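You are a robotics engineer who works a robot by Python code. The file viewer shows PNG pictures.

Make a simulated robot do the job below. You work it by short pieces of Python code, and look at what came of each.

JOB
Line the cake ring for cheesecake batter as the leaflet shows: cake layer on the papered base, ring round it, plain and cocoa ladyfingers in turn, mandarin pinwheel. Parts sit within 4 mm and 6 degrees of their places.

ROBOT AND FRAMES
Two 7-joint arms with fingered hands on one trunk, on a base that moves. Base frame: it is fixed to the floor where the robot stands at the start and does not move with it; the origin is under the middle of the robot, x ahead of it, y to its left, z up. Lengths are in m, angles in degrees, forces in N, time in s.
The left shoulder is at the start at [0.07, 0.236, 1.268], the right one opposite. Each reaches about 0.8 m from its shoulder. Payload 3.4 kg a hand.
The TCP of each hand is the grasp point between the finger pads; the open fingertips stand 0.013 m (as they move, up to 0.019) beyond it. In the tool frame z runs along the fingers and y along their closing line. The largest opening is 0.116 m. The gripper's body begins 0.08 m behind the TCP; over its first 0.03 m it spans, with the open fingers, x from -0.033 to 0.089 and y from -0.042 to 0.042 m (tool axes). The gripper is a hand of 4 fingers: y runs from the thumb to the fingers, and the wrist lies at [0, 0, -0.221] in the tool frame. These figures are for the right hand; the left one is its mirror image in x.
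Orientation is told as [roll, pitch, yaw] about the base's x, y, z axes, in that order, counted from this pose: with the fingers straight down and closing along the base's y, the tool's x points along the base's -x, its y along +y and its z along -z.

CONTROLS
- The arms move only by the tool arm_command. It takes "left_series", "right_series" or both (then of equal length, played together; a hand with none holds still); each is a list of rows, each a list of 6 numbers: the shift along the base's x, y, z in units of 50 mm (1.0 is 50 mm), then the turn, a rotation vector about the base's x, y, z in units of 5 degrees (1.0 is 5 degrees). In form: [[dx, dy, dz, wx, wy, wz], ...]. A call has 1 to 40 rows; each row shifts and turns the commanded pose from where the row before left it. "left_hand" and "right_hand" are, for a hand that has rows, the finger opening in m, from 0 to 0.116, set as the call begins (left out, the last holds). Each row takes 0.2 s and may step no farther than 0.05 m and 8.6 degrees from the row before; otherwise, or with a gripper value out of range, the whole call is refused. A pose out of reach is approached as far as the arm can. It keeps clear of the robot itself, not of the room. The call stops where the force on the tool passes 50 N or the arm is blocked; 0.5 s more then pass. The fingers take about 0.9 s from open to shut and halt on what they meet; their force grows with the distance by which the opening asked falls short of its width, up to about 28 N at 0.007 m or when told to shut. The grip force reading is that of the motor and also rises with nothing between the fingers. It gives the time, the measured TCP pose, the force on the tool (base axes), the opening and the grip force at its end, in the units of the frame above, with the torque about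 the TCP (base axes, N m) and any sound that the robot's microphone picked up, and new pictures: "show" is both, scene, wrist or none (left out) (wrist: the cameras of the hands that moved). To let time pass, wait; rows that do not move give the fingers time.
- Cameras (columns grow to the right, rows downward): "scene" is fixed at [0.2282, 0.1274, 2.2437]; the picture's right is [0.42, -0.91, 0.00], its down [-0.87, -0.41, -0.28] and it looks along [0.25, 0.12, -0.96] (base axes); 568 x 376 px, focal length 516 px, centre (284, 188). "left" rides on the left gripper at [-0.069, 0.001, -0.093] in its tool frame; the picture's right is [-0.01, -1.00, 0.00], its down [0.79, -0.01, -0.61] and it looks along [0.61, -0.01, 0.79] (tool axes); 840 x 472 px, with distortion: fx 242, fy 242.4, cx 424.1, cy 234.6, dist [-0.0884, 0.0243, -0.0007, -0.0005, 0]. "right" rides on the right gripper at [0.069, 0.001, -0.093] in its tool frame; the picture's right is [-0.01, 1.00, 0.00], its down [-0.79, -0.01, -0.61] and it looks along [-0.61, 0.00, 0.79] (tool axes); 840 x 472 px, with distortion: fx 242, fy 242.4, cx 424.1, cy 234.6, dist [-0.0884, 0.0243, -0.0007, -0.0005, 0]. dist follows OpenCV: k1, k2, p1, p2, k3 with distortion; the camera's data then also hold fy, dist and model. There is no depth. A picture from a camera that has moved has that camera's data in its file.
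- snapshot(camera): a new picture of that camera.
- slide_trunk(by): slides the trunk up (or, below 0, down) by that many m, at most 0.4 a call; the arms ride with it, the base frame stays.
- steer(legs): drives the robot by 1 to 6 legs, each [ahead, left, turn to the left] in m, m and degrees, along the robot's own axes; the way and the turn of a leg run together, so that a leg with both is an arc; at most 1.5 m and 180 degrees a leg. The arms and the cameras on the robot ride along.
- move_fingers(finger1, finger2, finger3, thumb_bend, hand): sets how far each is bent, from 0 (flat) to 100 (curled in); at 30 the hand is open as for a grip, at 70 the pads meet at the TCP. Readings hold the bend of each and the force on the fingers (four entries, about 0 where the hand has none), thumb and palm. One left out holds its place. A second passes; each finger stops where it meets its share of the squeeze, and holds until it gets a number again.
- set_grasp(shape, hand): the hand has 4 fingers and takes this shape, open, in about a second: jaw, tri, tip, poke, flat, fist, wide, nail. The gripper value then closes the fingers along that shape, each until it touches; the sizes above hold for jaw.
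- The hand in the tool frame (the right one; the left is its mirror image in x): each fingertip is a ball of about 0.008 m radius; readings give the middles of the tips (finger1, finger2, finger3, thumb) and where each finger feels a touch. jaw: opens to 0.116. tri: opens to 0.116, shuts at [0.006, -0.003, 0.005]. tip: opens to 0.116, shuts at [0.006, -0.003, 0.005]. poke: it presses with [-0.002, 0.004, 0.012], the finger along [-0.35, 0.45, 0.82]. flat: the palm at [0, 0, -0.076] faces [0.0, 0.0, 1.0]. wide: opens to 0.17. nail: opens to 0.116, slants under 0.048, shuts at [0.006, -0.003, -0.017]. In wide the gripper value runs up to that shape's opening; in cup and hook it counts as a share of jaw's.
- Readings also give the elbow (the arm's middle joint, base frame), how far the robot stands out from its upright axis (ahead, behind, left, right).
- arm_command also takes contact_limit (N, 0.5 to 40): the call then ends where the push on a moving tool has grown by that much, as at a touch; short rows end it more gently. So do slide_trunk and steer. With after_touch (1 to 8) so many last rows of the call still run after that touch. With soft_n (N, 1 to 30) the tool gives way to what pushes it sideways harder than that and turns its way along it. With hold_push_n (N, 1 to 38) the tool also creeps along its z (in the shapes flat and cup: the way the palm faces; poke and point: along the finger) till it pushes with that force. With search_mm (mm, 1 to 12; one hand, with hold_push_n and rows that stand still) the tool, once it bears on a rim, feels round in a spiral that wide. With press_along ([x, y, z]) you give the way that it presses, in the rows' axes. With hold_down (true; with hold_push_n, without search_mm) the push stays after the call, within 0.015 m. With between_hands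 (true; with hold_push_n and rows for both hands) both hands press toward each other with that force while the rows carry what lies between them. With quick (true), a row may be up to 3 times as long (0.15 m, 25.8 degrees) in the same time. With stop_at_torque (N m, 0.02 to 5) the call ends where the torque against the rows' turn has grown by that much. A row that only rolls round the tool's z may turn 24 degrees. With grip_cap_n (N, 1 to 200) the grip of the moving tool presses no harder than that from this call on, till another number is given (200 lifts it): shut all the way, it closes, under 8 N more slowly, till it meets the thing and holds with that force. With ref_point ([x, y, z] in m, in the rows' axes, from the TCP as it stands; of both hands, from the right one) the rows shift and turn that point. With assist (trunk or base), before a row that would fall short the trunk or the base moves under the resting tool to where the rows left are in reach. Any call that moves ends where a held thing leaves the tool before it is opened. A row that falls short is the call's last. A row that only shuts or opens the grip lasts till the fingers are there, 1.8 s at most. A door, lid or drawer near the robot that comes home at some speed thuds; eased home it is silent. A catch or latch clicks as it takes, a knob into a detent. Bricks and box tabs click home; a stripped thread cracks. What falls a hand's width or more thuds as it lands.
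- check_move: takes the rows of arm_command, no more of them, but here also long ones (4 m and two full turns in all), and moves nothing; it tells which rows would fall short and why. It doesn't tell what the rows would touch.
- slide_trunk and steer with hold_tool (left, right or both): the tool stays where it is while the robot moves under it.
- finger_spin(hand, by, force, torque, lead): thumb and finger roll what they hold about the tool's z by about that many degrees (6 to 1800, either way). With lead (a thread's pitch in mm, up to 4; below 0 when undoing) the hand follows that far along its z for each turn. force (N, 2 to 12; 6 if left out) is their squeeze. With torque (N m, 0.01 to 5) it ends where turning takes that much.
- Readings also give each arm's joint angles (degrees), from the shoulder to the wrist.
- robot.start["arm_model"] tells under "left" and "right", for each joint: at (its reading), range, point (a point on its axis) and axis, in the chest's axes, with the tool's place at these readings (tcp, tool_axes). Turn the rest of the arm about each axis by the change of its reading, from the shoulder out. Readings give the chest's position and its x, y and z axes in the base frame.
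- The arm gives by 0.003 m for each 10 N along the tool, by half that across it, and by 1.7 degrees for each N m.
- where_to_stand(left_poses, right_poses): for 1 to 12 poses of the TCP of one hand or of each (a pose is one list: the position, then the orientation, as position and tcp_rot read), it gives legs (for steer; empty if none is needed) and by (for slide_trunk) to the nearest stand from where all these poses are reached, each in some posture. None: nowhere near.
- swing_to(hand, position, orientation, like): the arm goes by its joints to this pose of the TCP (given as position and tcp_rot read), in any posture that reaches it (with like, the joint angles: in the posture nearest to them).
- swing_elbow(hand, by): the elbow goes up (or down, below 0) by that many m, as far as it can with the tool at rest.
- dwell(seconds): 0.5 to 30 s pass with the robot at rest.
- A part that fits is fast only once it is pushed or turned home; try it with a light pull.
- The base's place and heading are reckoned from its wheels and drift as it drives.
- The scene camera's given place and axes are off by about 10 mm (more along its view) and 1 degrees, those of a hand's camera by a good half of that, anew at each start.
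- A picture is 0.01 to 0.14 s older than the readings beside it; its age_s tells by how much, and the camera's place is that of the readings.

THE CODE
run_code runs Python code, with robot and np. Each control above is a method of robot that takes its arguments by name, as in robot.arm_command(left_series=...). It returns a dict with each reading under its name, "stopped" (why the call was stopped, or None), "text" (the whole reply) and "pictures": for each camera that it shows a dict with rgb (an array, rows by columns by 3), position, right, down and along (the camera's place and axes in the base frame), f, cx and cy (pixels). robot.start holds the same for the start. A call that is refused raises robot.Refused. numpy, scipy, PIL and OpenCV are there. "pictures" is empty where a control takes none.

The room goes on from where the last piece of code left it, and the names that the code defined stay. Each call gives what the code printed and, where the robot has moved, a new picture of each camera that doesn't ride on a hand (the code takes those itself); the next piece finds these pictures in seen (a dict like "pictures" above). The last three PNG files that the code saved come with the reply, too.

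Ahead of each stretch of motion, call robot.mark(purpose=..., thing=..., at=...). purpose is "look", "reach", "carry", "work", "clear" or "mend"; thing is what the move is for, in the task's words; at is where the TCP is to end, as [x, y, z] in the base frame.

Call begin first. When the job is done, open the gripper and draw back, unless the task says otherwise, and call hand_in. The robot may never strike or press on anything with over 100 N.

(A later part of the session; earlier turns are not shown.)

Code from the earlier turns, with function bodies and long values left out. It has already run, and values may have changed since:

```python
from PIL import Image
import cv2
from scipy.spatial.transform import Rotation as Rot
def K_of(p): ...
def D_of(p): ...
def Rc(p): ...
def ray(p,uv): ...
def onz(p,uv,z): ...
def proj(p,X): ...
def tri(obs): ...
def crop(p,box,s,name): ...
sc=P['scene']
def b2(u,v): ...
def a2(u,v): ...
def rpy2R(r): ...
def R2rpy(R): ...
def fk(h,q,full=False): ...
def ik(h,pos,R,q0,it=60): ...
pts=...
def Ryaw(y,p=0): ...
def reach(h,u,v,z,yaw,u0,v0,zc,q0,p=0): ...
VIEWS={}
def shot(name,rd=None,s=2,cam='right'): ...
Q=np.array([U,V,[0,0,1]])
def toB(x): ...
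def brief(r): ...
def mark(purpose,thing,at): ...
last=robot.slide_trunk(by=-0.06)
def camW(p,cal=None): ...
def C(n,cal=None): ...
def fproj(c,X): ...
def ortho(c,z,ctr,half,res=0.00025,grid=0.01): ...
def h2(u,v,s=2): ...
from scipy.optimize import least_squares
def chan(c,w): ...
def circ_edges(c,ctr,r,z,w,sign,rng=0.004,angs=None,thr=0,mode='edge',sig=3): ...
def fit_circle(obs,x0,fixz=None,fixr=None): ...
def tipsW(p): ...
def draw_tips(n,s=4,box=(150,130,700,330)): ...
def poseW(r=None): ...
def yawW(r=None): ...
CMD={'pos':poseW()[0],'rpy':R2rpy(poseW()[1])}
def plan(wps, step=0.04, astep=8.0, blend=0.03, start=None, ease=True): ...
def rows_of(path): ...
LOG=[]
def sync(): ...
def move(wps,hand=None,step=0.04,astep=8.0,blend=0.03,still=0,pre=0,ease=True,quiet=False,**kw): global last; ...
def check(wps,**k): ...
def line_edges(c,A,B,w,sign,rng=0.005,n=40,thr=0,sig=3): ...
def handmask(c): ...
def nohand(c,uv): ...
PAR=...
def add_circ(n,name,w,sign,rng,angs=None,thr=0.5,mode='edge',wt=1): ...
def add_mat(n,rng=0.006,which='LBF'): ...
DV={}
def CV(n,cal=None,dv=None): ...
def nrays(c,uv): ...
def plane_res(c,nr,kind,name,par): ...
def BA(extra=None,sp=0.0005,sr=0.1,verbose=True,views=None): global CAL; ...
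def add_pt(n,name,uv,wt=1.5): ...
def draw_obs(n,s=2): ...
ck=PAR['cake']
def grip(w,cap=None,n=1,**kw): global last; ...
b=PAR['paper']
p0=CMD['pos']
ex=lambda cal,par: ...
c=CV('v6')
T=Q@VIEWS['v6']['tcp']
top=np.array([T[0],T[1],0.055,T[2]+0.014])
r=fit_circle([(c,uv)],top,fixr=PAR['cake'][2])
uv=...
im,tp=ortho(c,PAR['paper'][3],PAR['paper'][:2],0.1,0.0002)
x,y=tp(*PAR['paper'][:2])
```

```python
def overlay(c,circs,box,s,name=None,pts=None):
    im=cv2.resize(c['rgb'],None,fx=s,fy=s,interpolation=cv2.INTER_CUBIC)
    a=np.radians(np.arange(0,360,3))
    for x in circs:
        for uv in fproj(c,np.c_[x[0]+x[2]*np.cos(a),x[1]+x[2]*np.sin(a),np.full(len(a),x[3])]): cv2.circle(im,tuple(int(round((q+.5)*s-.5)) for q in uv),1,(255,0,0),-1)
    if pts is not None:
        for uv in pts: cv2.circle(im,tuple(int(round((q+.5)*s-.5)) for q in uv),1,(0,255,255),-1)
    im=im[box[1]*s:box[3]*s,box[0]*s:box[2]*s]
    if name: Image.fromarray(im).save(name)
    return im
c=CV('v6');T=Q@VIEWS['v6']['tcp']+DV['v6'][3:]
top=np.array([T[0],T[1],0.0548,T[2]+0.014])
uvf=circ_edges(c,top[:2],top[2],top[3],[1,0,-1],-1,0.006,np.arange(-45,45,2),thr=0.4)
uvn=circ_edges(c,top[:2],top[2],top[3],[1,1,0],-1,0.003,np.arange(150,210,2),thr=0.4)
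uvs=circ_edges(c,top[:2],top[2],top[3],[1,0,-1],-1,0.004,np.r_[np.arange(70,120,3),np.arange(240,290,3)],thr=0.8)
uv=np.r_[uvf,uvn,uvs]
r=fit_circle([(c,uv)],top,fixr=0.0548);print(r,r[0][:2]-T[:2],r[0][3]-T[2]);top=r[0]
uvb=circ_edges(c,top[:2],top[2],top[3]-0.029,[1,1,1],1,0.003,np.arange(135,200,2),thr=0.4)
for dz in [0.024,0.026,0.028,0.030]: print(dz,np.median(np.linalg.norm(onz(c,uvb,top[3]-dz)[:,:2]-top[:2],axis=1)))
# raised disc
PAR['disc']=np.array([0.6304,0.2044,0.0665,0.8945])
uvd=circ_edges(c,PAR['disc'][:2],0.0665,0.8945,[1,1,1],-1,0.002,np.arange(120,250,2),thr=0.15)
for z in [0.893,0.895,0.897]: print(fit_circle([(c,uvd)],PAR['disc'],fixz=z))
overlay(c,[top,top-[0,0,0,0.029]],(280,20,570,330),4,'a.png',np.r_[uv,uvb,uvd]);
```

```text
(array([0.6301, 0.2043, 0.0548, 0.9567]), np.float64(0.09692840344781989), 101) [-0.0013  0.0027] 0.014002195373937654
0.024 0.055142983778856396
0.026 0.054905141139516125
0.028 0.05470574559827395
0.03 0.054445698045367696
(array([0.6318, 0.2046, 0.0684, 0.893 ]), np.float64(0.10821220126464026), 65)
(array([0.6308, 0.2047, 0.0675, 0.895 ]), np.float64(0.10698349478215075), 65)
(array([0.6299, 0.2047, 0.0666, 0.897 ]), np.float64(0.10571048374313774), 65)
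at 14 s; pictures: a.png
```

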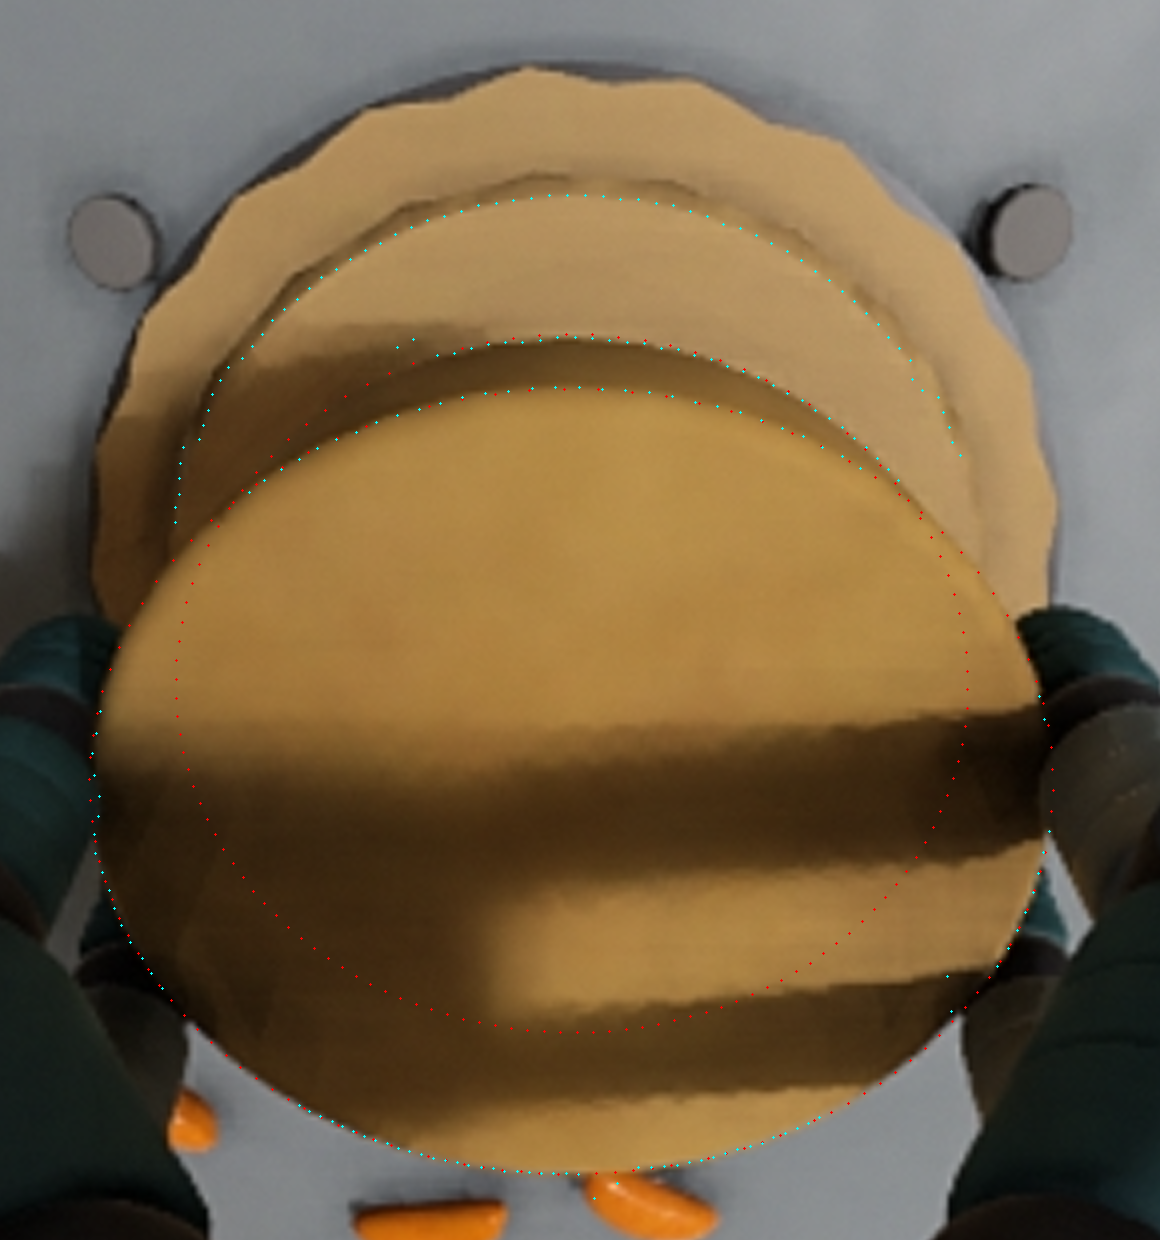

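```python
for n,p in VIEWS.items():
    print(n,p['R'].T@(p['position']-p['tcp']),(p['R'].T@Rc(p)).T.round(4).tolist())
for n in ['v4','v5']:
    c_=CV(n,dv=DV['v4']);x=PAR['cake']
    uv=circ_edges(c_,x[:2],x[2],x[3],[1,0,-1],-1,0.005,np.arange(-150,30,3),thr=0.6)
    if n=='v4': uv=nohand(c_,uv)
    r=fit_circle([(c_,uv)],x,fixr=0.0548,fixz=0.929);T_=Q@VIEWS[n]['tcp'];print(n,r,(Q@VIEWS[n]['R']).T@(r[0][[0,1,3]]-T_))
print((Q@VIEWS['v6']['R']).T@(top[[0,1,3]]-Q@VIEWS['v6']['tcp']))
```

```text
v1 [ 0.0686 -0.0003 -0.093 ] [[-0.0085, 0.9999, -0.001], [-0.7947, -0.0073, -0.6069], [-0.6068, -0.0044, 0.7948]]
v1w [ 0.0681  0.0012 -0.0921] [[-0.0092, 0.9999, 0.0008], [-0.7946, -0.0068, -0.6071], [-0.6071, -0.0063, 0.7947]]
v2 [ 0.0673  0.001  -0.0926] [[-0.0105, 0.9999, 0.0009], [-0.7955, -0.0078, -0.606], [-0.6059, -0.0071, 0.7955]]
v3 [ 0.0682  0.0015 -0.0914] [[-0.008, 1.0, 0.0004], [-0.797, -0.0061, -0.6038], [-0.6038, -0.0051, 0.7972]]
v4 [ 0.0689  0.001  -0.0933] [[-0.0099, 0.9999, 0.0001], [-0.7967, -0.0079, -0.6043], [-0.6043, -0.006, 0.7968]]
v5 [ 0.0683  0.0001 -0.0931] [[-0.0087, 0.9999, -0.0001], [-0.7973, -0.0071, -0.6035], [-0.6035, -0.0051, 0.7973]]
v6 [ 0.0697  0.0023 -0.0934] [[-0.0075, 1.0, -0.002], [-0.7959, -0.0071, -0.6054], [-0.6053, -0.003, 0.796]]
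v4 (array([0.5906, 0.4137, 0.0548, 0.929 ]), np.float64(0.11554776213782911), 54) [ 0.0003  0.0003 -0.0141]
v5 (array([0.5905, 0.4146, 0.0548, 0.929 ]), np.float64(0.2615876125710709), 60) [ 0.001   0.     -0.0141]
[ 0.0014  0.0022 -0.0137]
at 14 s; pictures: none, as the robot has not moved
```

```python
p0=CMD['pos'].copy();xy=p0[:2]+[0.0003,0.0002]
move([([xy[0],xy[1],p0[2]-0.027],0)],step=0.015)
move([([xy[0],xy[1],p0[2]-0.039],0)],step=0.0012,ease=False,contact_limit=2.5)
p=shot('v7')
```

```text
rows 3 err mm [-0.9 -2.3 -1.6]
t 15.1 stop None pos [0.6307 0.2008 0.9164] rpy [-0.1  0.2 -0. ] F [-0.1  0.  -0.6] T [-0.    0.02 -0.02] gap 0.106 gf 8.9 [10.9, 11.3, 11.1, 0.1, 10.8, 0.0] q [ 77.  61. -89. 122.  79. -85. -28.]
    right_touch: [[0.0173, 0.0517, -0.0141], [-0.017, 0.0526, -0.0144], [-0.0167, -0.0526, -0.0124], [0.0163, -0.0532, -0.0133]]
    right joints allow a turn about the tool's z of: [200.0, -140.0]
rows 10 err mm [ 0.  -1.3  2.2]
t 17.8 stop stopped in row 10 (right hand): the force on the tool changed by as much as was asked; the commanded pose now lies on the row's line, as far along as the tool got pos [0.6316 0.2018 0.9082] rpy [-0.1  0.2 -0. ] F [-0.3 -0.6  0.4] T [ 0.01  0.01 -0.01] gap 0.1043 gf 9.2 [11.3, 12.5, 11.7, 0.1, 12.3, 0.0] q [ 76.  60. -89. 121.  78. -84. -28.]
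    right_touch: [[0.0175, 0.0524, -0.0143], [-0.0169, 0.0527, -0.0144], [-0.0172, -0.0533, -0.0139], [0.0163, -0.0533, -0.0142]]
    right joints allow a turn about the tool's z of: [200.0, -140.0]
    stopped in row 10 (right hand): the force on the tool changed by as much as was asked; the commanded pose now lies on the row's line, as far along as the tool got
at 18 s; pictures: scene, v7.png
```

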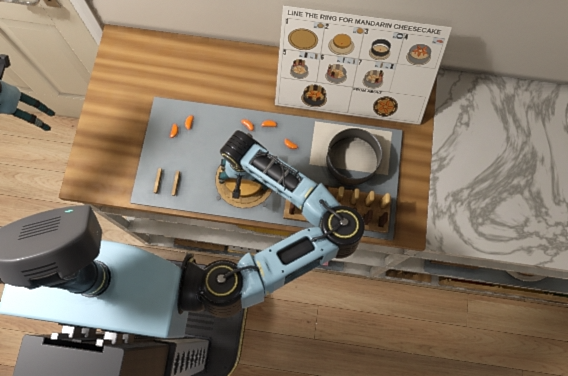

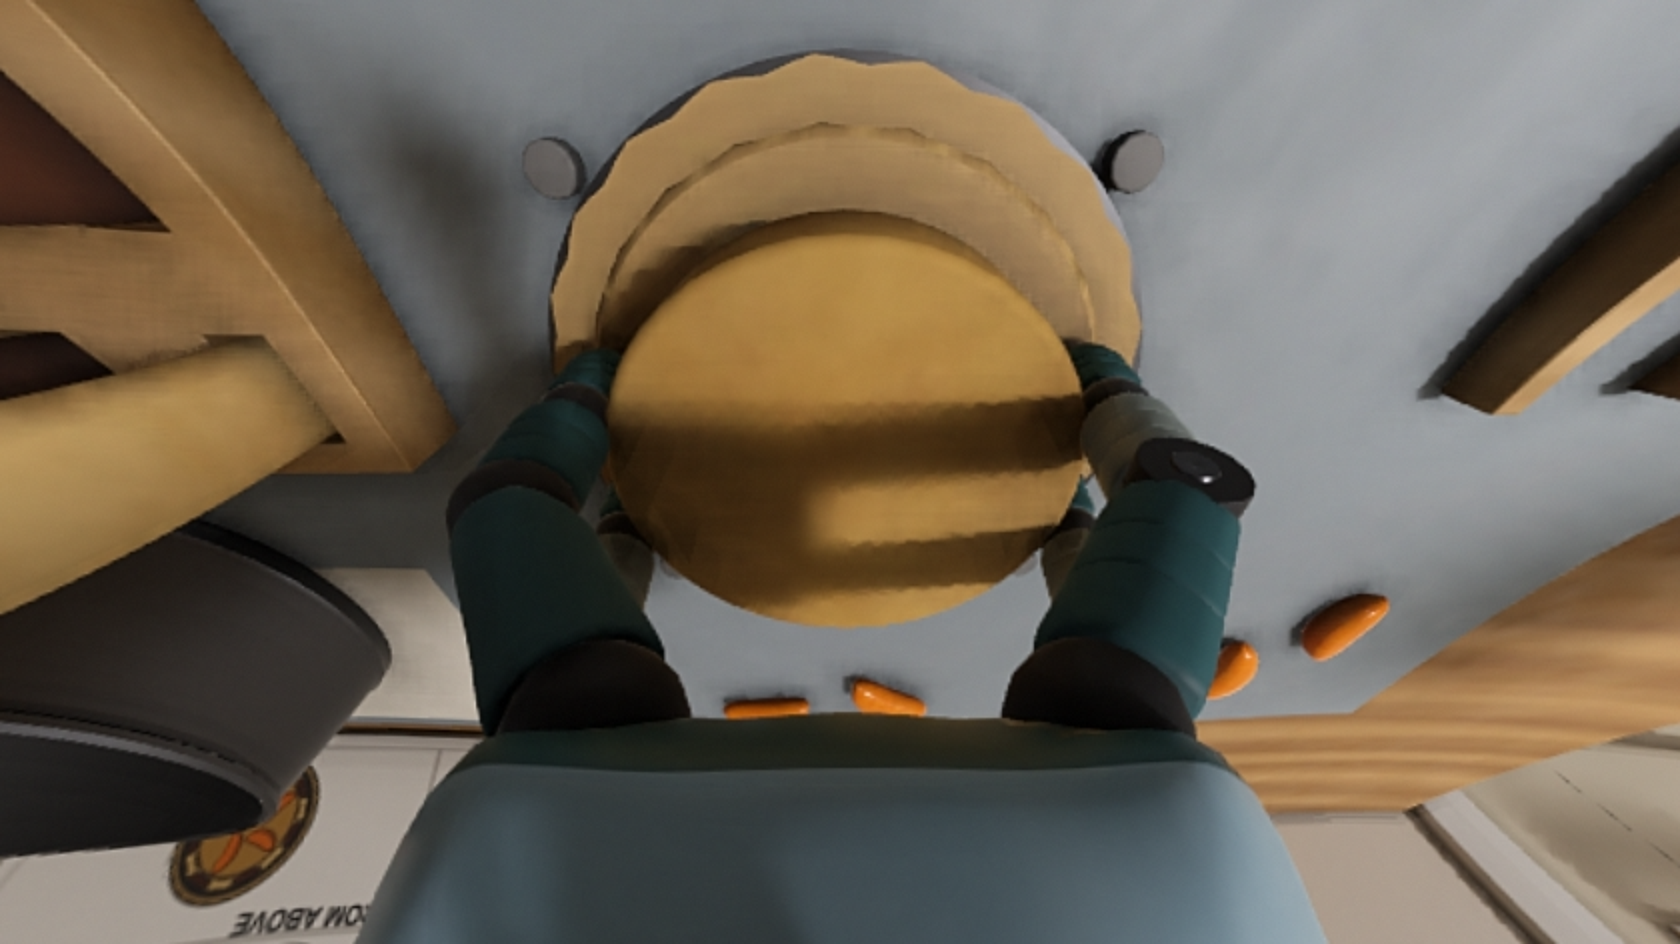

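```python
CMD['pos']=np.array([xy[0],xy[1],0.9085]);CMD['rpy']=np.zeros(3)
def sync():
    # after a stop the commanded pose lies on the path, as far as the tool got
    path=LASTPATH;p=poseW()[0];best=None
    for a,b in zip(path[:-1],path[1:]):
        d=b[:3]-a[:3];t=np.clip((p-a[:3])@d/(d@d+1e-12),0,1);x=a+t*(b-a);e=np.linalg.norm(x[:3]-p)
        if best is None or e<best[0]: best=(e,x)
    CMD['pos']=best[1][:3].copy();CMD['rpy']=best[1][3:].copy()
def move(wps,hand=None,step=0.04,astep=8.0,blend=0.03,still=0,pre=0,ease=True,quiet=False,**kw):
    global last,LASTPATH
    path=plan(wps,step,astep,blend,ease=ease); rows=[[0.]*6]*pre+rows_of(path)+[[0.]*6]*still
    assert len(rows)<=40,len(rows)
    if hand is not None: kw['right_hand']=float(hand)
    last=robot.arm_command(right_series=rows,**kw);LASTPATH=path
    CMD['pos']=path[-1,:3].copy();CMD['rpy']=path[-1,3:].copy()
    err=poseW()[0]-CMD['pos']; LOG.append((CMD['pos'].copy(),CMD['rpy'].copy(),last))
    if not quiet: print('rows',len(rows),'err mm',np.round(err*1000,1));brief(last)
    if last['stopped']: sync()
    return last
def brief(r):
    R=Q@rpy2R(r['right_tcp_rot'])
    print('t',r['time_s'],'stop',(r['stopped'] or 'None')[:110],'| pos',Q@r['right_position'],'rpy',np.round(R2rpy(R),1),'F',np.round(Q@r['right_force'],1),'T',np.round(Q@r['right_ft_torque'],2),'gap',r['right_finger_gap'],'gf',r['right_grasp_force'],r['right_finger forces'],'q',np.round(r['right_joint angles']))
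    for l in r['text'].split('\n'):
        if (not l.startswith(('left_','right_','trunk','robot x','stands','chest','time_s','right joints allow','stopped in')) or 'touch' in l[:15]) and l.strip(): print('   ',l)
PAR['disc']=np.array([0.6305,0.2046,0.0673,0.8955])
add_pt('v7','pinFR',h2(549,167));add_pt('v7','pinFL',h2(1138,161))
add_circ('v7','paper',[1,0,-1],-1,0.004,np.arange(100,262,2),wt=0.5);add_mat('v7',0.005,'LB')
for n in ['v6','v7']: add_circ(n,'disc',[1,1,1],-1,0.0018,np.arange(120,245,3),thr=0.15)
ex=lambda cal,par:[(par['cake'][3]-0.929)/0.001,(par['mat'][3]-par['mat'][2]+0.32)/0.001]+[(par[k][2]-par['pinFL'][2])/0.0003 for k in('pinFR','pinBL','pinBR')]+list((par['disc'][:2]-par['paper'][:2])/0.0002)+list((par['paper'][:2]-np.mean([par[k][:2] for k in('pinFL','pinFR','pinBL','pinBR')],0))/0.001)
BA(ex)
c=CV('v7');T=Q@VIEWS['v7']['tcp']
top=np.array([0.6304,0.2045,0.0548,T[2]+0.014])
uv=np.r_[circ_edges(c,top[:2],top[2],top[3],[1,0,-1],-1,0.004,np.arange(-45,45,2),thr=0.4),circ_edges(c,top[:2],top[2],top[3],[1,1,0],-1,0.002,np.arange(150,210,2),thr=0.3),circ_edges(c,top[:2],top[2],top[3],[1,0,-1],-1,0.003,np.r_[np.arange(70,120,3),np.arange(240,290,3)],thr=0.8)]
r=fit_circle([(c,uv)],top,fixr=0.0548);print('cake top',r)
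uvb=circ_edges(c,r[0][:2],0.0548,PAR['disc'][3],[1,1,1],1,0.002,np.arange(130,200,2),thr=0.3)
print('bottom radius',np.median(np.linalg.norm(onz(c,uvb,PAR['disc'][3])[:,:2]-PAR['disc'][:2],axis=1)))
```

```text
CAL deg [-0.15  0.14  0.31] mm [ 1.2  1.9 -8.1] sd [0.08 0.12 0.15] [0.7 0.8 1. ]
v1 [-0.   -0.05 -0.03] [ 0.2  0.2 -0.3]
v2 [0.06 0.05 0.06] [-0.2  0.   0.2]
v3 [ 0.03 -0.03  0.04] [-0.1  0.3  0.9]
v4 [ 0.01  0.03 -0.02] [ 0.1 -0.3 -0.4]
v6 [-0.11 -0.01  0.01] [-0.2 -0.5 -0.1]
v7 [ 0.05 -0.02 -0.07] [ 0.2  0.3 -0.4]
cake [0.5908 0.4136 0.0548 0.9289] sd mm [0.5 0.6 0.1 1. ]
paper [0.6303 0.2044 0.0803 0.8916] sd mm [0.7 0.6 0.2 1.1]
mat [-0.0017  0.5031  0.8392  0.5209  0.8876] sd mm [3.1 0.6 0.8 0.8 1.1]
pinFR [0.5669 0.1413 0.8914] sd mm [0.9 0.9 1.1]
pinFL [0.5672 0.2679 0.8915] sd mm [0.6 0.7 1.1]
pinBL [0.6925 0.2671 0.8914] sd mm [0.7 0.6 1.1]
pinBR [0.6926 0.141  0.8915] sd mm [0.9 0.8 1.2]
disc [0.6303 0.2046 0.067  0.8974] sd mm [0.7 0.6 0.2 1.2]
[('v1', 'pinFR', 1, 0.23), ('v2', 'pinFR', 1, 0.2), ('v1', 'pinFL', 1, 0.19), ('v2', 'pinFL', 1, 0.06), ('v3', 'pinFL', 1, 0.56), ('v1', 'pinBL', 1, 0.06), ('v2', 'pinBL', 1, 0.37), ('v3', 'pinBL', 1, 0.38), ('v1', 'pinBR', 1, 0.22), ('v2', 'pinBR', 1, 0.18), ('v1', 'cake', 78, 0.1), ('v1', 'paper', 83, 0.33), ('v1', 'matL', 40, 0.19), ('v1', 'matB', 25, 0.15), ('v2', 'cake', 61, 0.07), ('v2', 'paper', 90, 0.36), ('v2', 'matL', 39, 0.15), ('v2', 'matB', 31, 0.09), ('v3', 'cake', 70, 0.08), ('v3', 'paper', 81, 0.18), ('v3', 'matL', 36, 0.13), ('v3', 'matB', 10, 0.13), ('v3', 'matF', 15, 0.16), ('v4', 'cake', 43, 0.14), ('v4', 'matL', 34, 0.09), ('v4', 'matB', 10, 0.09), ('v4', 'matF', 7, 0.18), ('v6', 'pinFR', 1, 0.13), ('v6', 'pinFL', 1, 0.11), ('v6', 'paper', 74, 0.99), ('v6', 'matL', 25, 0.11), ('v6', 'matB',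 21, 0.09), ('v7', 'pinFR', 1, 0.27), ('v7', 'pinFL', 1, 0.09), ('v7', 'paper', 71, 1.35), ('v7', 'matL', 19, 0.2), ('v6', 'disc', 42, 0.24), ('v7', 'disc', 41, 0.41)]
cake top (array([0.6313, 0.2043, 0.0548, 0.9223]), np.float64(0.08619711407924918), 101)
bottom radius 0.053919122128962875
at 18 s; pictures: none, as the robot has not moved
```

```python
move([(CMD['pos']+[-0.001,0.0002,0],0)],ease=False)
def cake_in(n,x0,yaw=0,fixz=None,dv=None):
    c=CV(n,dv=dv);top=np.array(x0)
    uv=np.r_[circ_edges(c,top[:2],top[2],top[3],[1,0,-1],-1,0.004,yaw+np.arange(-45,45,2),thr=0.4),circ_edges(c,top[:2],top[2],top[3],[1,1,0],-1,0.002,yaw+np.arange(150,210,2),thr=0.3),circ_edges(c,top[:2],top[2],top[3],[1,0,-1],-1,0.003,yaw+np.r_[np.arange(70,120,3),np.arange(240,290,3)],thr=0.8)]
    return fit_circle([(c,uv)],top,fixr=0.0548,fixz=fixz)
p=shot('v8',s=0)
add_circ('v8','paper',[1,0,-1],-1,0.004,np.arange(100,262,2),wt=0.5);add_mat('v8',0.005,'LB');add_circ('v8','disc',[1,1,1],-1,0.0018,np.arange(120,245,3),thr=0.15)
BA(ex,verbose=False);print(DV['v8'],PAR['disc'],cake_in('v8',[0.6304,0.2045,0.0548,0.9223]))
```

```text
rows 1 err mm [ 0.5 -1.3  0.7]
t 18.4 stop None | pos [0.631  0.202  0.9092] rpy [-0.1  0.1 -0. ] F [1.  0.5 1.1] T [ 0.01 -0.    0.04] gap 0.1043 gf 9.5 [11.6, 12.6, 11.9, 0.0, 12.6, 0.0] q [ 76.  61. -89. 122.  78. -84. -28.]
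    right_touch: [[0.0176, 0.0519, -0.0141], [-0.0171, 0.0529, -0.0137], [-0.0174, -0.0529, -0.0146], [0.0161, -0.0535, -0.0138]]
[ 0.0002  0.0002 -0.0001  0.0003  0.001  -0.0001] [0.6304 0.2043 0.0671 0.8974] (array([0.6303, 0.2037, 0.0548, 0.9225]), np.float64(0.09801020701567104), 102)
at 18 s; pictures: scene
```

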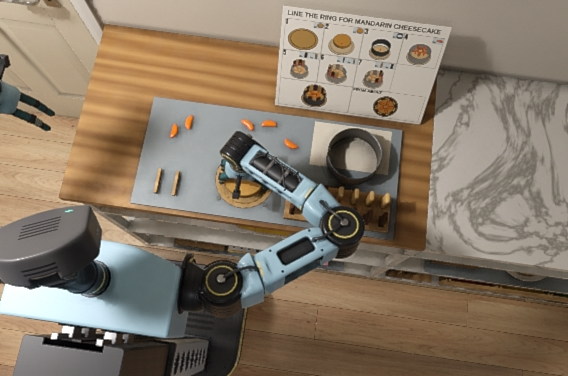

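```python
LP={}
for k,obs in {'BR':[('v1',(205,492)),('v2',(125,535))],'BL':[('v2',(584,535)),('v6',(780,689))],'fig':[('v1',(290,536)),('v2',(225,585)),('v6',(309,760))],'dot3':[('v1',(250,734)),('v2',(148,835))],'dot2':[('v1',(375,738)),('v2',(307,829))]}.items():
    X,e=tri([(CV(n),h2(*uv)) for n,uv in obs]);LP[k]=X;print(k,X,e)
# scene camera in work frame
m=PAR['mat'];known={'matFL':[m[3],m[1],m[4]],'matBL':[m[2],m[1],m[4]],'matBR':[m[2],m[1]-0.72,m[4]],'matFR':[m[3],m[1]-0.72,m[4]],'pinBL':PAR['pinBL'],'pinBR':PAR['pinBR']}
Xs=np.array([known[k] for k in known]+[PAR['pinFL'],[0.5908,0.4136,0.929]]);uvs=np.array([b2(*pts[k]) for k in known]+[b2(543,622),b2(245,515)])
def fs(x): return np.r_[(fproj(camW(sc,x),Xs)-uvs).ravel()/0.4,x[:3]/0.02,x[3:]/0.02]
s=least_squares(fs,np.zeros(6),x_scale=0.01);SCAL=s.x;print(SCAL,(fproj(camW(sc,SCAL),Xs)-uvs).round(1).tolist())
SC=camW(sc,SCAL)
for k,uv,ob in [('fig',a2(924,852),[('v1',(290,536)),('v2',(225,585))]),('dot3',a2(883,397),[('v1',(250,734)),('v2',(148,835))]),('dot2',a2(575,348),[('v1',(375,738)),('v2',(307,829))]),('BR',a2(1200,995),[('v1',(205,492))]),('BL',a2(42,838),[('v2',(584,535))]),('lf',b2(963,535),[('v1',(195,215)),('v6',(100,462))])]:
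    X,e=tri([(SC,uv)]+[(CV(n),h2(*u)) for n,u in ob]);LP[k]=X;print(k,X,e)
A=np.array([LP[k] for k in('fig','dot3','dot2','BR','BL')]);LO=A.mean(0);LN=np.linalg.svd(A-LO)[2][2];LN*=-np.sign(LN[0]);print(LO,LN)
def onplane(c,uv,O,N):
    d=ray(c,uv);return (c['position']+d*(((O-c['position'])@N)/(d@N))[:,None]).squeeze()
print('TL,TR',onplane(SC,a2(105,42),LO,LN),onplane(SC,a2(1453,218),LO,LN))
for z in [0.945,0.955]: print('ring',onz(SC,b2(1295,378),z),onz(SC,b2(1145,378),z),onz(SC,b2(1443,378),z))
ring=np.array([0.722,-0.084,0.072,0.95])
Image.fromarray(np.vstack([overlay(CV(n),[ring,ring*[1,1,1,0]+[0,0,0,0.888]],(0,120,420,400),3) for n in ['v1','v6']])).save('a.png')
```

```text
BR [ 0.8736 -0.2825  0.8744] [array([0.1, 0.1]), array([-0.2, -0.1])]
BL [0.8685 0.1563 0.8793] [array([-0.1,  0.1]), array([ 0.1, -0.1])]
fig [ 0.8874 -0.1556  0.9241] [array([ 0. , -0.2]), array([-0.6,  0.4]), array([ 0.7, -0.4])]
dot3 [ 0.9705 -0.1052  1.0703] [array([1. , 0.2]), array([-1.5,  0. ])]
dot2 [0.9678 0.0018 1.0744] [array([0., 0.]), array([-0., -0.])]
Traceback (most recent call last):
  File "code21", line 7, in <module>
    Xs=np.array([known[k] for k in known]+[PAR['pinFL'],[0.5908,0.4136,0.929]]);uvs=np.array([b2(*pts[k]) for k in known]+[b2(543,622),b2(245,515)])
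                                                                                                  ~~~^^^
IndexError: only integers, slices (`:`), ellipsis (`...`), numpy.newaxis (`None`) and integer or boolean arrays are valid indices
at 18 s; pictures: none, as the robot has not moved
```

```python
spts={'matFL':(62,648),'matBL':(190,65),'matBR':(1552,248),'matFR':(1500,850),'pinBL':(585,382),'pinBR':(830,418)}
Xs=np.array([known[k] for k in known]+[PAR['pinFL'],[0.5908,0.4136,0.929]]);uvs=np.array([b2(*spts[k]) for k in known]+[b2(543,622),b2(245,515)])
def fs(x): return np.r_[(fproj(camW(sc,x),Xs)-uvs).ravel()/0.4,x[:3]/0.02,x[3:]/0.02]
s=least_squares(fs,np.zeros(6),x_scale=0.01);SCAL=s.x;print(SCAL,(fproj(camW(sc,SCAL),Xs)-uvs).round(1).tolist())
SC=camW(sc,SCAL)
for k,uv,ob in [('fig',a2(924,852),[('v1',(290,536)),('v2',(225,585))]),('dot3',a2(883,397),[('v1',(250,734)),('v2',(148,835))]),('dot2',a2(575,348),[('v1',(375,738)),('v2',(307,829))]),('BR',a2(1200,995),[('v1',(205,492))]),('BL',a2(42,838),[('v2',(584,535))]),('lf',b2(963,535),[('v1',(195,215)),('v6',(100,462))])]:
    X,e=tri([(SC,uv)]+[(CV(n),h2(*u)) for n,u in ob]);LP[k]=X;print(k,X,e)
A=np.array([LP[k] for k in('fig','dot3','dot2','BR','BL')]);LO=A.mean(0);LN=np.linalg.svd(A-LO)[2][2];LN*=-np.sign(LN[0]);print(LO,LN)
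def onplane(c,uv,O,N):
    d=ray(c,uv);return (c['position']+d*(((O-c['position'])@N)/(d@N))[:,None]).squeeze()
print('TL,TR',onplane(SC,a2(105,42),LO,LN),onplane(SC,a2(1453,218),LO,LN))
for z in [0.945,0.955]: print('ring',onz(SC,b2(1295,378),z),onz(SC,b2(1145,378),z),onz(SC,b2(1443,378),z))
ring=np.array([0.722,-0.084,0.072,0.95])
Image.fromarray(np.vstack([overlay(CV(n),[ring,ring*[1,1,1,0]+[0,0,0,0.888]],(0,120,420,400),3) for n in ['v1','v6']])).save('a.png')
```

```text
[-0.022   0.0084 -0.0015  0.0025 -0.003  -0.0236] [[-0.4, -0.1], [0.1, -0.0], [0.1, -0.1], [0.0, -0.2], [0.1, 0.5], [0.1, 0.0], [-0.3, -0.2], [0.3, 0.0]]
fig [ 0.8886 -0.1575  0.9228] [array([ 0. , -0.1]), array([ 0.2, -0.3]), array([-0.3,  0.2])]
dot3 [ 0.9739 -0.1081  1.0698] [array([0.3, 0.7]), array([1.3, 0.8]), array([-0.7,  0.3])]
dot2 [ 0.977  -0.0067  1.0717] [array([0.1, 0.4]), array([-0.1,  0.7]), array([ 0.6, -0.3])]
BR [ 0.8663 -0.2671  0.8826] [array([-0. , -0.1]), array([-0.1, -0.1])]
BL [0.87   0.1546 0.877 ] [array([-0.1, -0.2]), array([-0.2, -0.2])]
lf [0.6112 0.0642 0.9758] [array([-0.1,  2.3]), array([2. , 2.9]), array([7.2, 8.6])]
[ 0.9152 -0.0769  0.9648] [-0.8709  0.0156  0.4913]
TL,TR [1.0198 0.154  1.1429] [ 1.0151 -0.2647  1.148 ]
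ring [ 0.7285 -0.0858  0.945 ] [ 0.718  -0.0128  0.945 ] [ 0.7389 -0.1579  0.945 ]
ring [ 0.7249 -0.0847  0.955 ] [ 0.7145 -0.0123  0.955 ] [ 0.7352 -0.1563  0.955 ]
at 18 s; pictures: a.png
```

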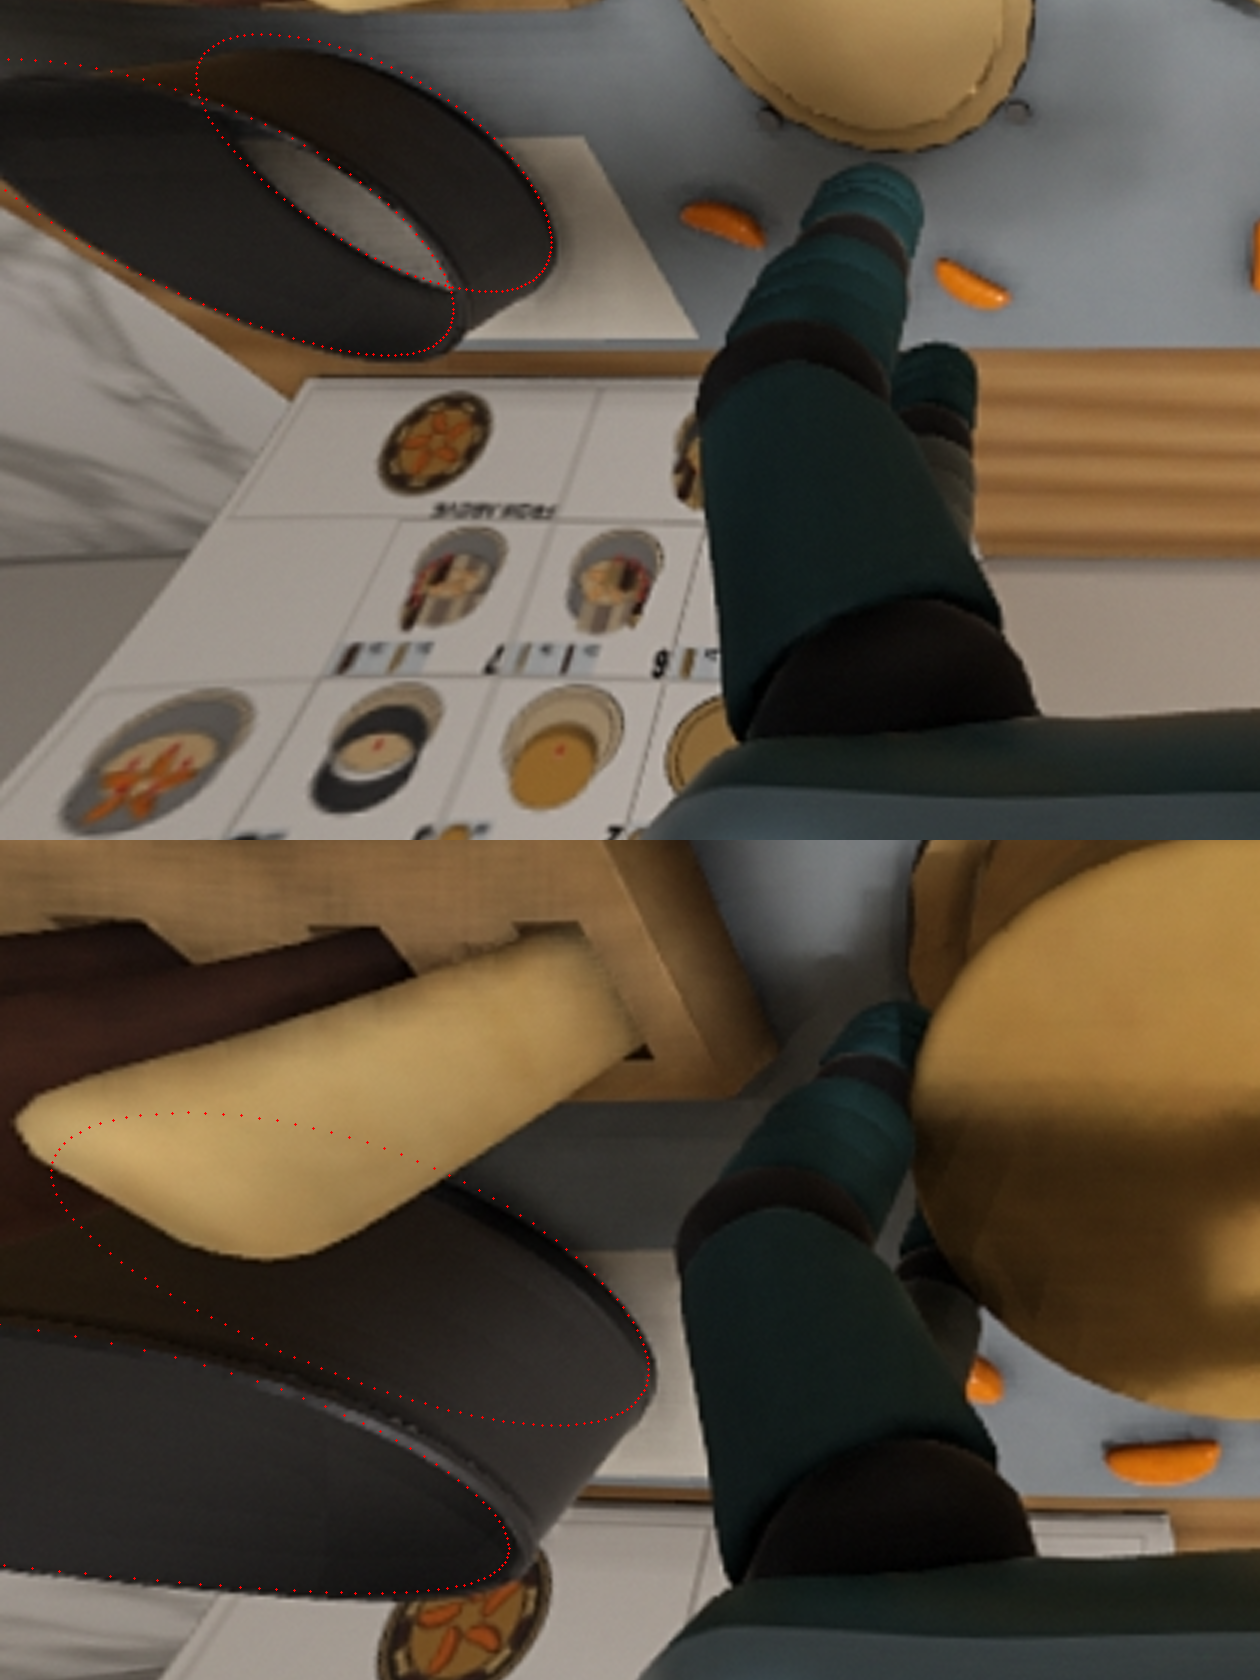

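```python
p0=CMD['pos'].copy()
mark('clear','cake layer',[p0[0],p0[1],1.0])
wp1=[([p0[0],p0[1],1.0],0)]
wp2=[([p0[0]+0.02,p0[1]-0.02,1.05],[0,0,0]),([0.80,-0.10,1.06],[0,-35,0]),([0.888,-0.12,0.992],[0,-45,0])]
check(wp1+wp2)
move(wp1,hand=0.15,pre=2,step=0.035)
p=shot('v9',s=0)
mark('look','leaflet',[0.888,-0.12,0.992])
move(wp2,hand=0.17,blend=0.05)
p=shot('v10',s=0)
Image.fromarray(p['rgb'][::-1,::-1]).resize((1680,944),Image.BICUBIC).save('a.png')
```

```text
every row is in reach
right fingertips at the last pose, as now bent (base frame): [[0.857, 0.199, 0.975], [0.882, 0.207, 1.002], [0.918, 0.09, 1.002], [0.892, 0.083, 0.976]]
rows 6 err mm [-0.8  0.4 -1.9]
t 21.1 stop None | pos [0.6298 0.2037 0.9981] rpy [-0.1  0.1 -0. ] F [-0.1  0.3  1.1] T [0.   0.01 0.01] gap 0.152 gf 0.1 [0.0, 0.0, 0.1, 0.0, 0.0, 0.0] q [ 84.  61. -80. 124.  90. -95. -28.]
rows 13 err mm [ 0.4 -2.  -0.1]
t 24.2 stop None | pos [ 0.8884 -0.122   0.9919] rpy [  0.  -44.8  -0.2] F [-0.4 -0.7  0.2] T [0.   0.01 0.  ] gap 0.1686 gf 0.0 [0.0, 0.0, 0.0, 0.1, 0.0, 0.0] q [ 75.  69. -79.  64.  91. -40. -96.]
at 24 s; pictures: scene, a.png
```

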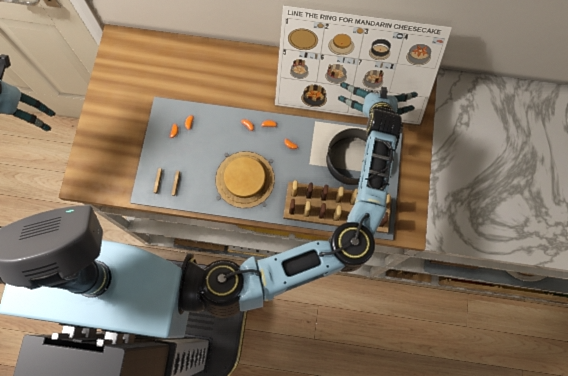

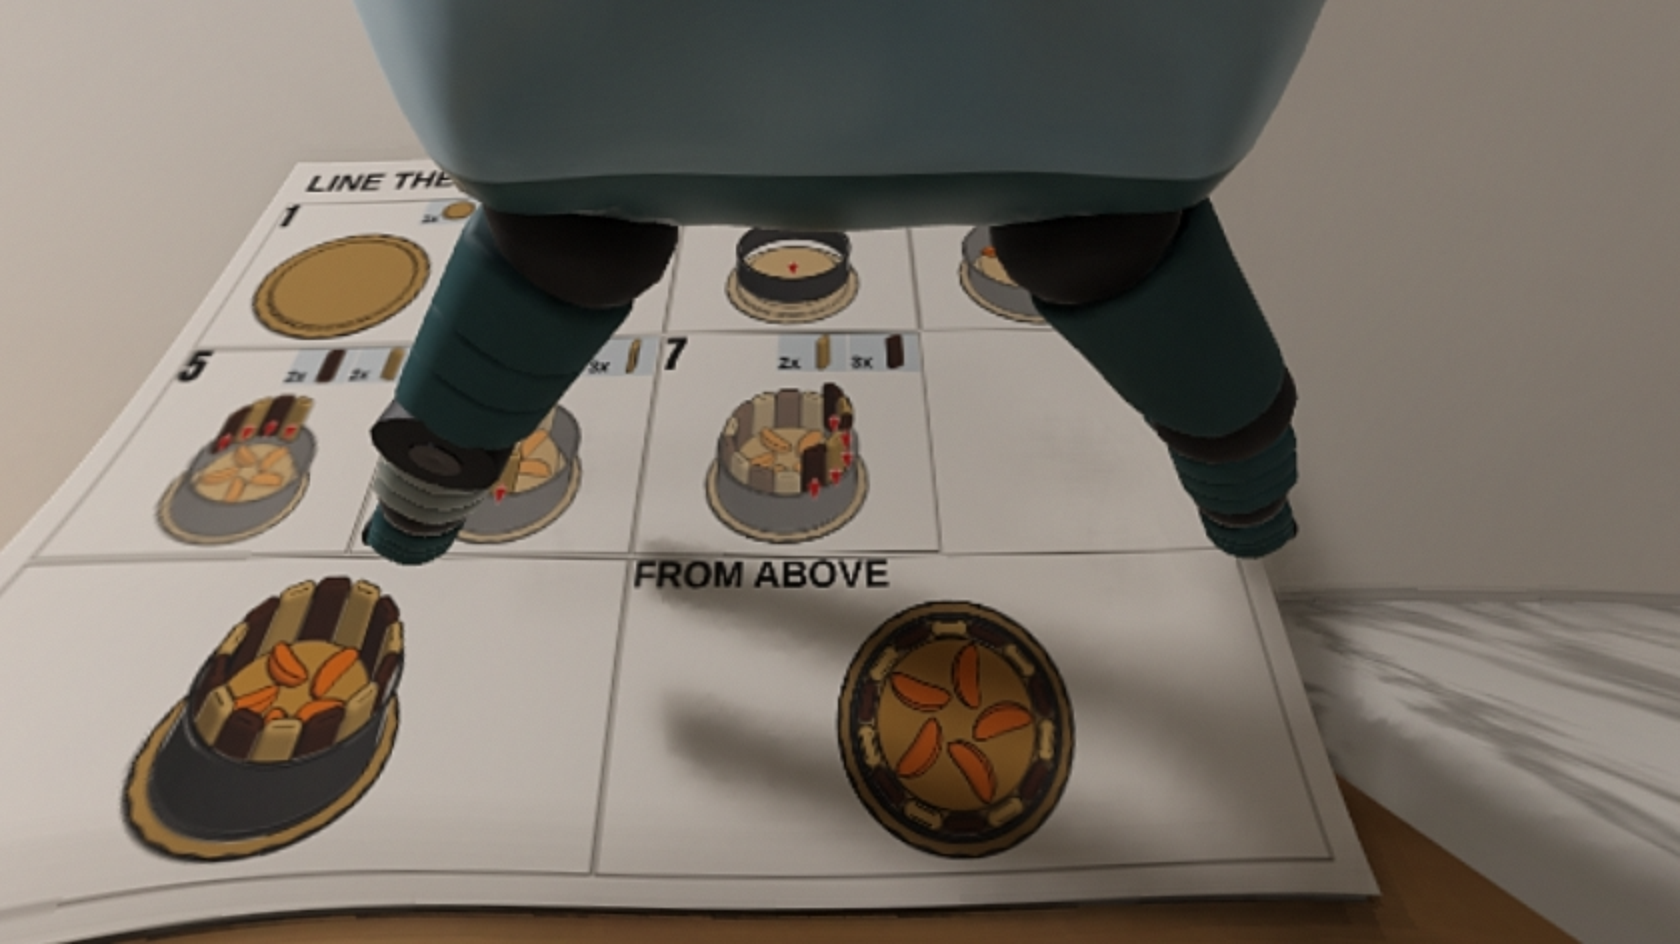

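```python
av=np.mean([robot.snapshot(camera='right')['pictures']['right']['rgb'].astype(float) for i in range(8)],0)
VIEWS['v10']['rgb']=np.round(av).astype(np.uint8)
c=CV('v10')
fl=lambda u,v:np.array([839,471])-h2(u,v)
# panel corners (flipped picture)
cor=np.array([fl(628,561),fl(1238,561),fl(1333,859),fl(596,875)])
for k,uv,ob in [('fig',a2(924,852),[('v1',h2(290,536)),('v2',h2(225,585)),('v10',fl(957,722))]),('dot3',a2(883,397),[('v1',h2(250,734)),('v2',h2(148,835)),('v10',fl(793,268))]),('BR',a2(1200,995),[('v1',h2(205,492)),('v10',fl(1380,895))])]:
    X,e=tri([(SC,uv)]+[(CV(n),u) for n,u in ob]);LP[k]=X;print(k,X,e)
def lframe(tilt,az):
    N=Rot.from_euler('z',az,degrees=True).apply([-np.cos(np.radians(tilt)),0,np.sin(np.radians(tilt))]);ex_=np.cross([0,0,1],N);ex_/=np.linalg.norm(ex_);ey=np.cross(N,ex_);return N,ex_,ey
def lrect(c,O,fr,w,h,res):
    N,ex_,ey=fr;xs=(np.arange(int(w/res))+.5)*res-w/2;ys=h/2-(np.arange(int(h/res))+.5)*res
    X=O+xs[None,:,None]*ex_+ys[:,None,None]*ey;m=fproj(c,X).astype(np.float32)
    return cv2.remap(c['rgb'],m[...,0],m[...,1],cv2.INTER_CUBIC)
fr=lframe(30,0);print(fr)
X=onplane(c,cor,LP['fig'],fr[0])-LP['fig'];print(X@fr[1],X@fr[2])
Image.fromarray(lrect(c,LP['fig']+fr[1]*-0.1+fr[2]*0.1,fr,0.43,0.31,0.00026)).save('a.png')
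im=lrect(c,LP['fig'],fr,0.08,0.08,0.00007)
Image.fromarray(np.clip(255*(im/255.)**0.7*1.15,0,255).astype(np.uint8)).save('b.png')
```

```text
fig [ 0.8878 -0.1554  0.9242] [array([-0.6, -0.1]), array([ 0.2, -0. ]), array([-0.3,  0.6]), array([-3.7, -1.6])]
dot3 [ 0.9729 -0.1064  1.0704] [array([-0.3,  0.9]), array([1.4, 0.8]), array([-0.8,  0.6]), array([-2.1,  0.2])]
BR [ 0.8676 -0.2662  0.8825] [array([-0.3, -0.5]), array([1.1, 0.4]), array([-10.6,  -6.2])]
(array([-0.866,  0.   ,  0.5  ]), array([ 0., -1.,  0.]), array([0.5  , 0.   , 0.866]))
[-0.1009  0.0961  0.0956 -0.0996] [ 0.0481  0.0441 -0.0358 -0.0355]
at 24 s; pictures: a.png, b.png
```

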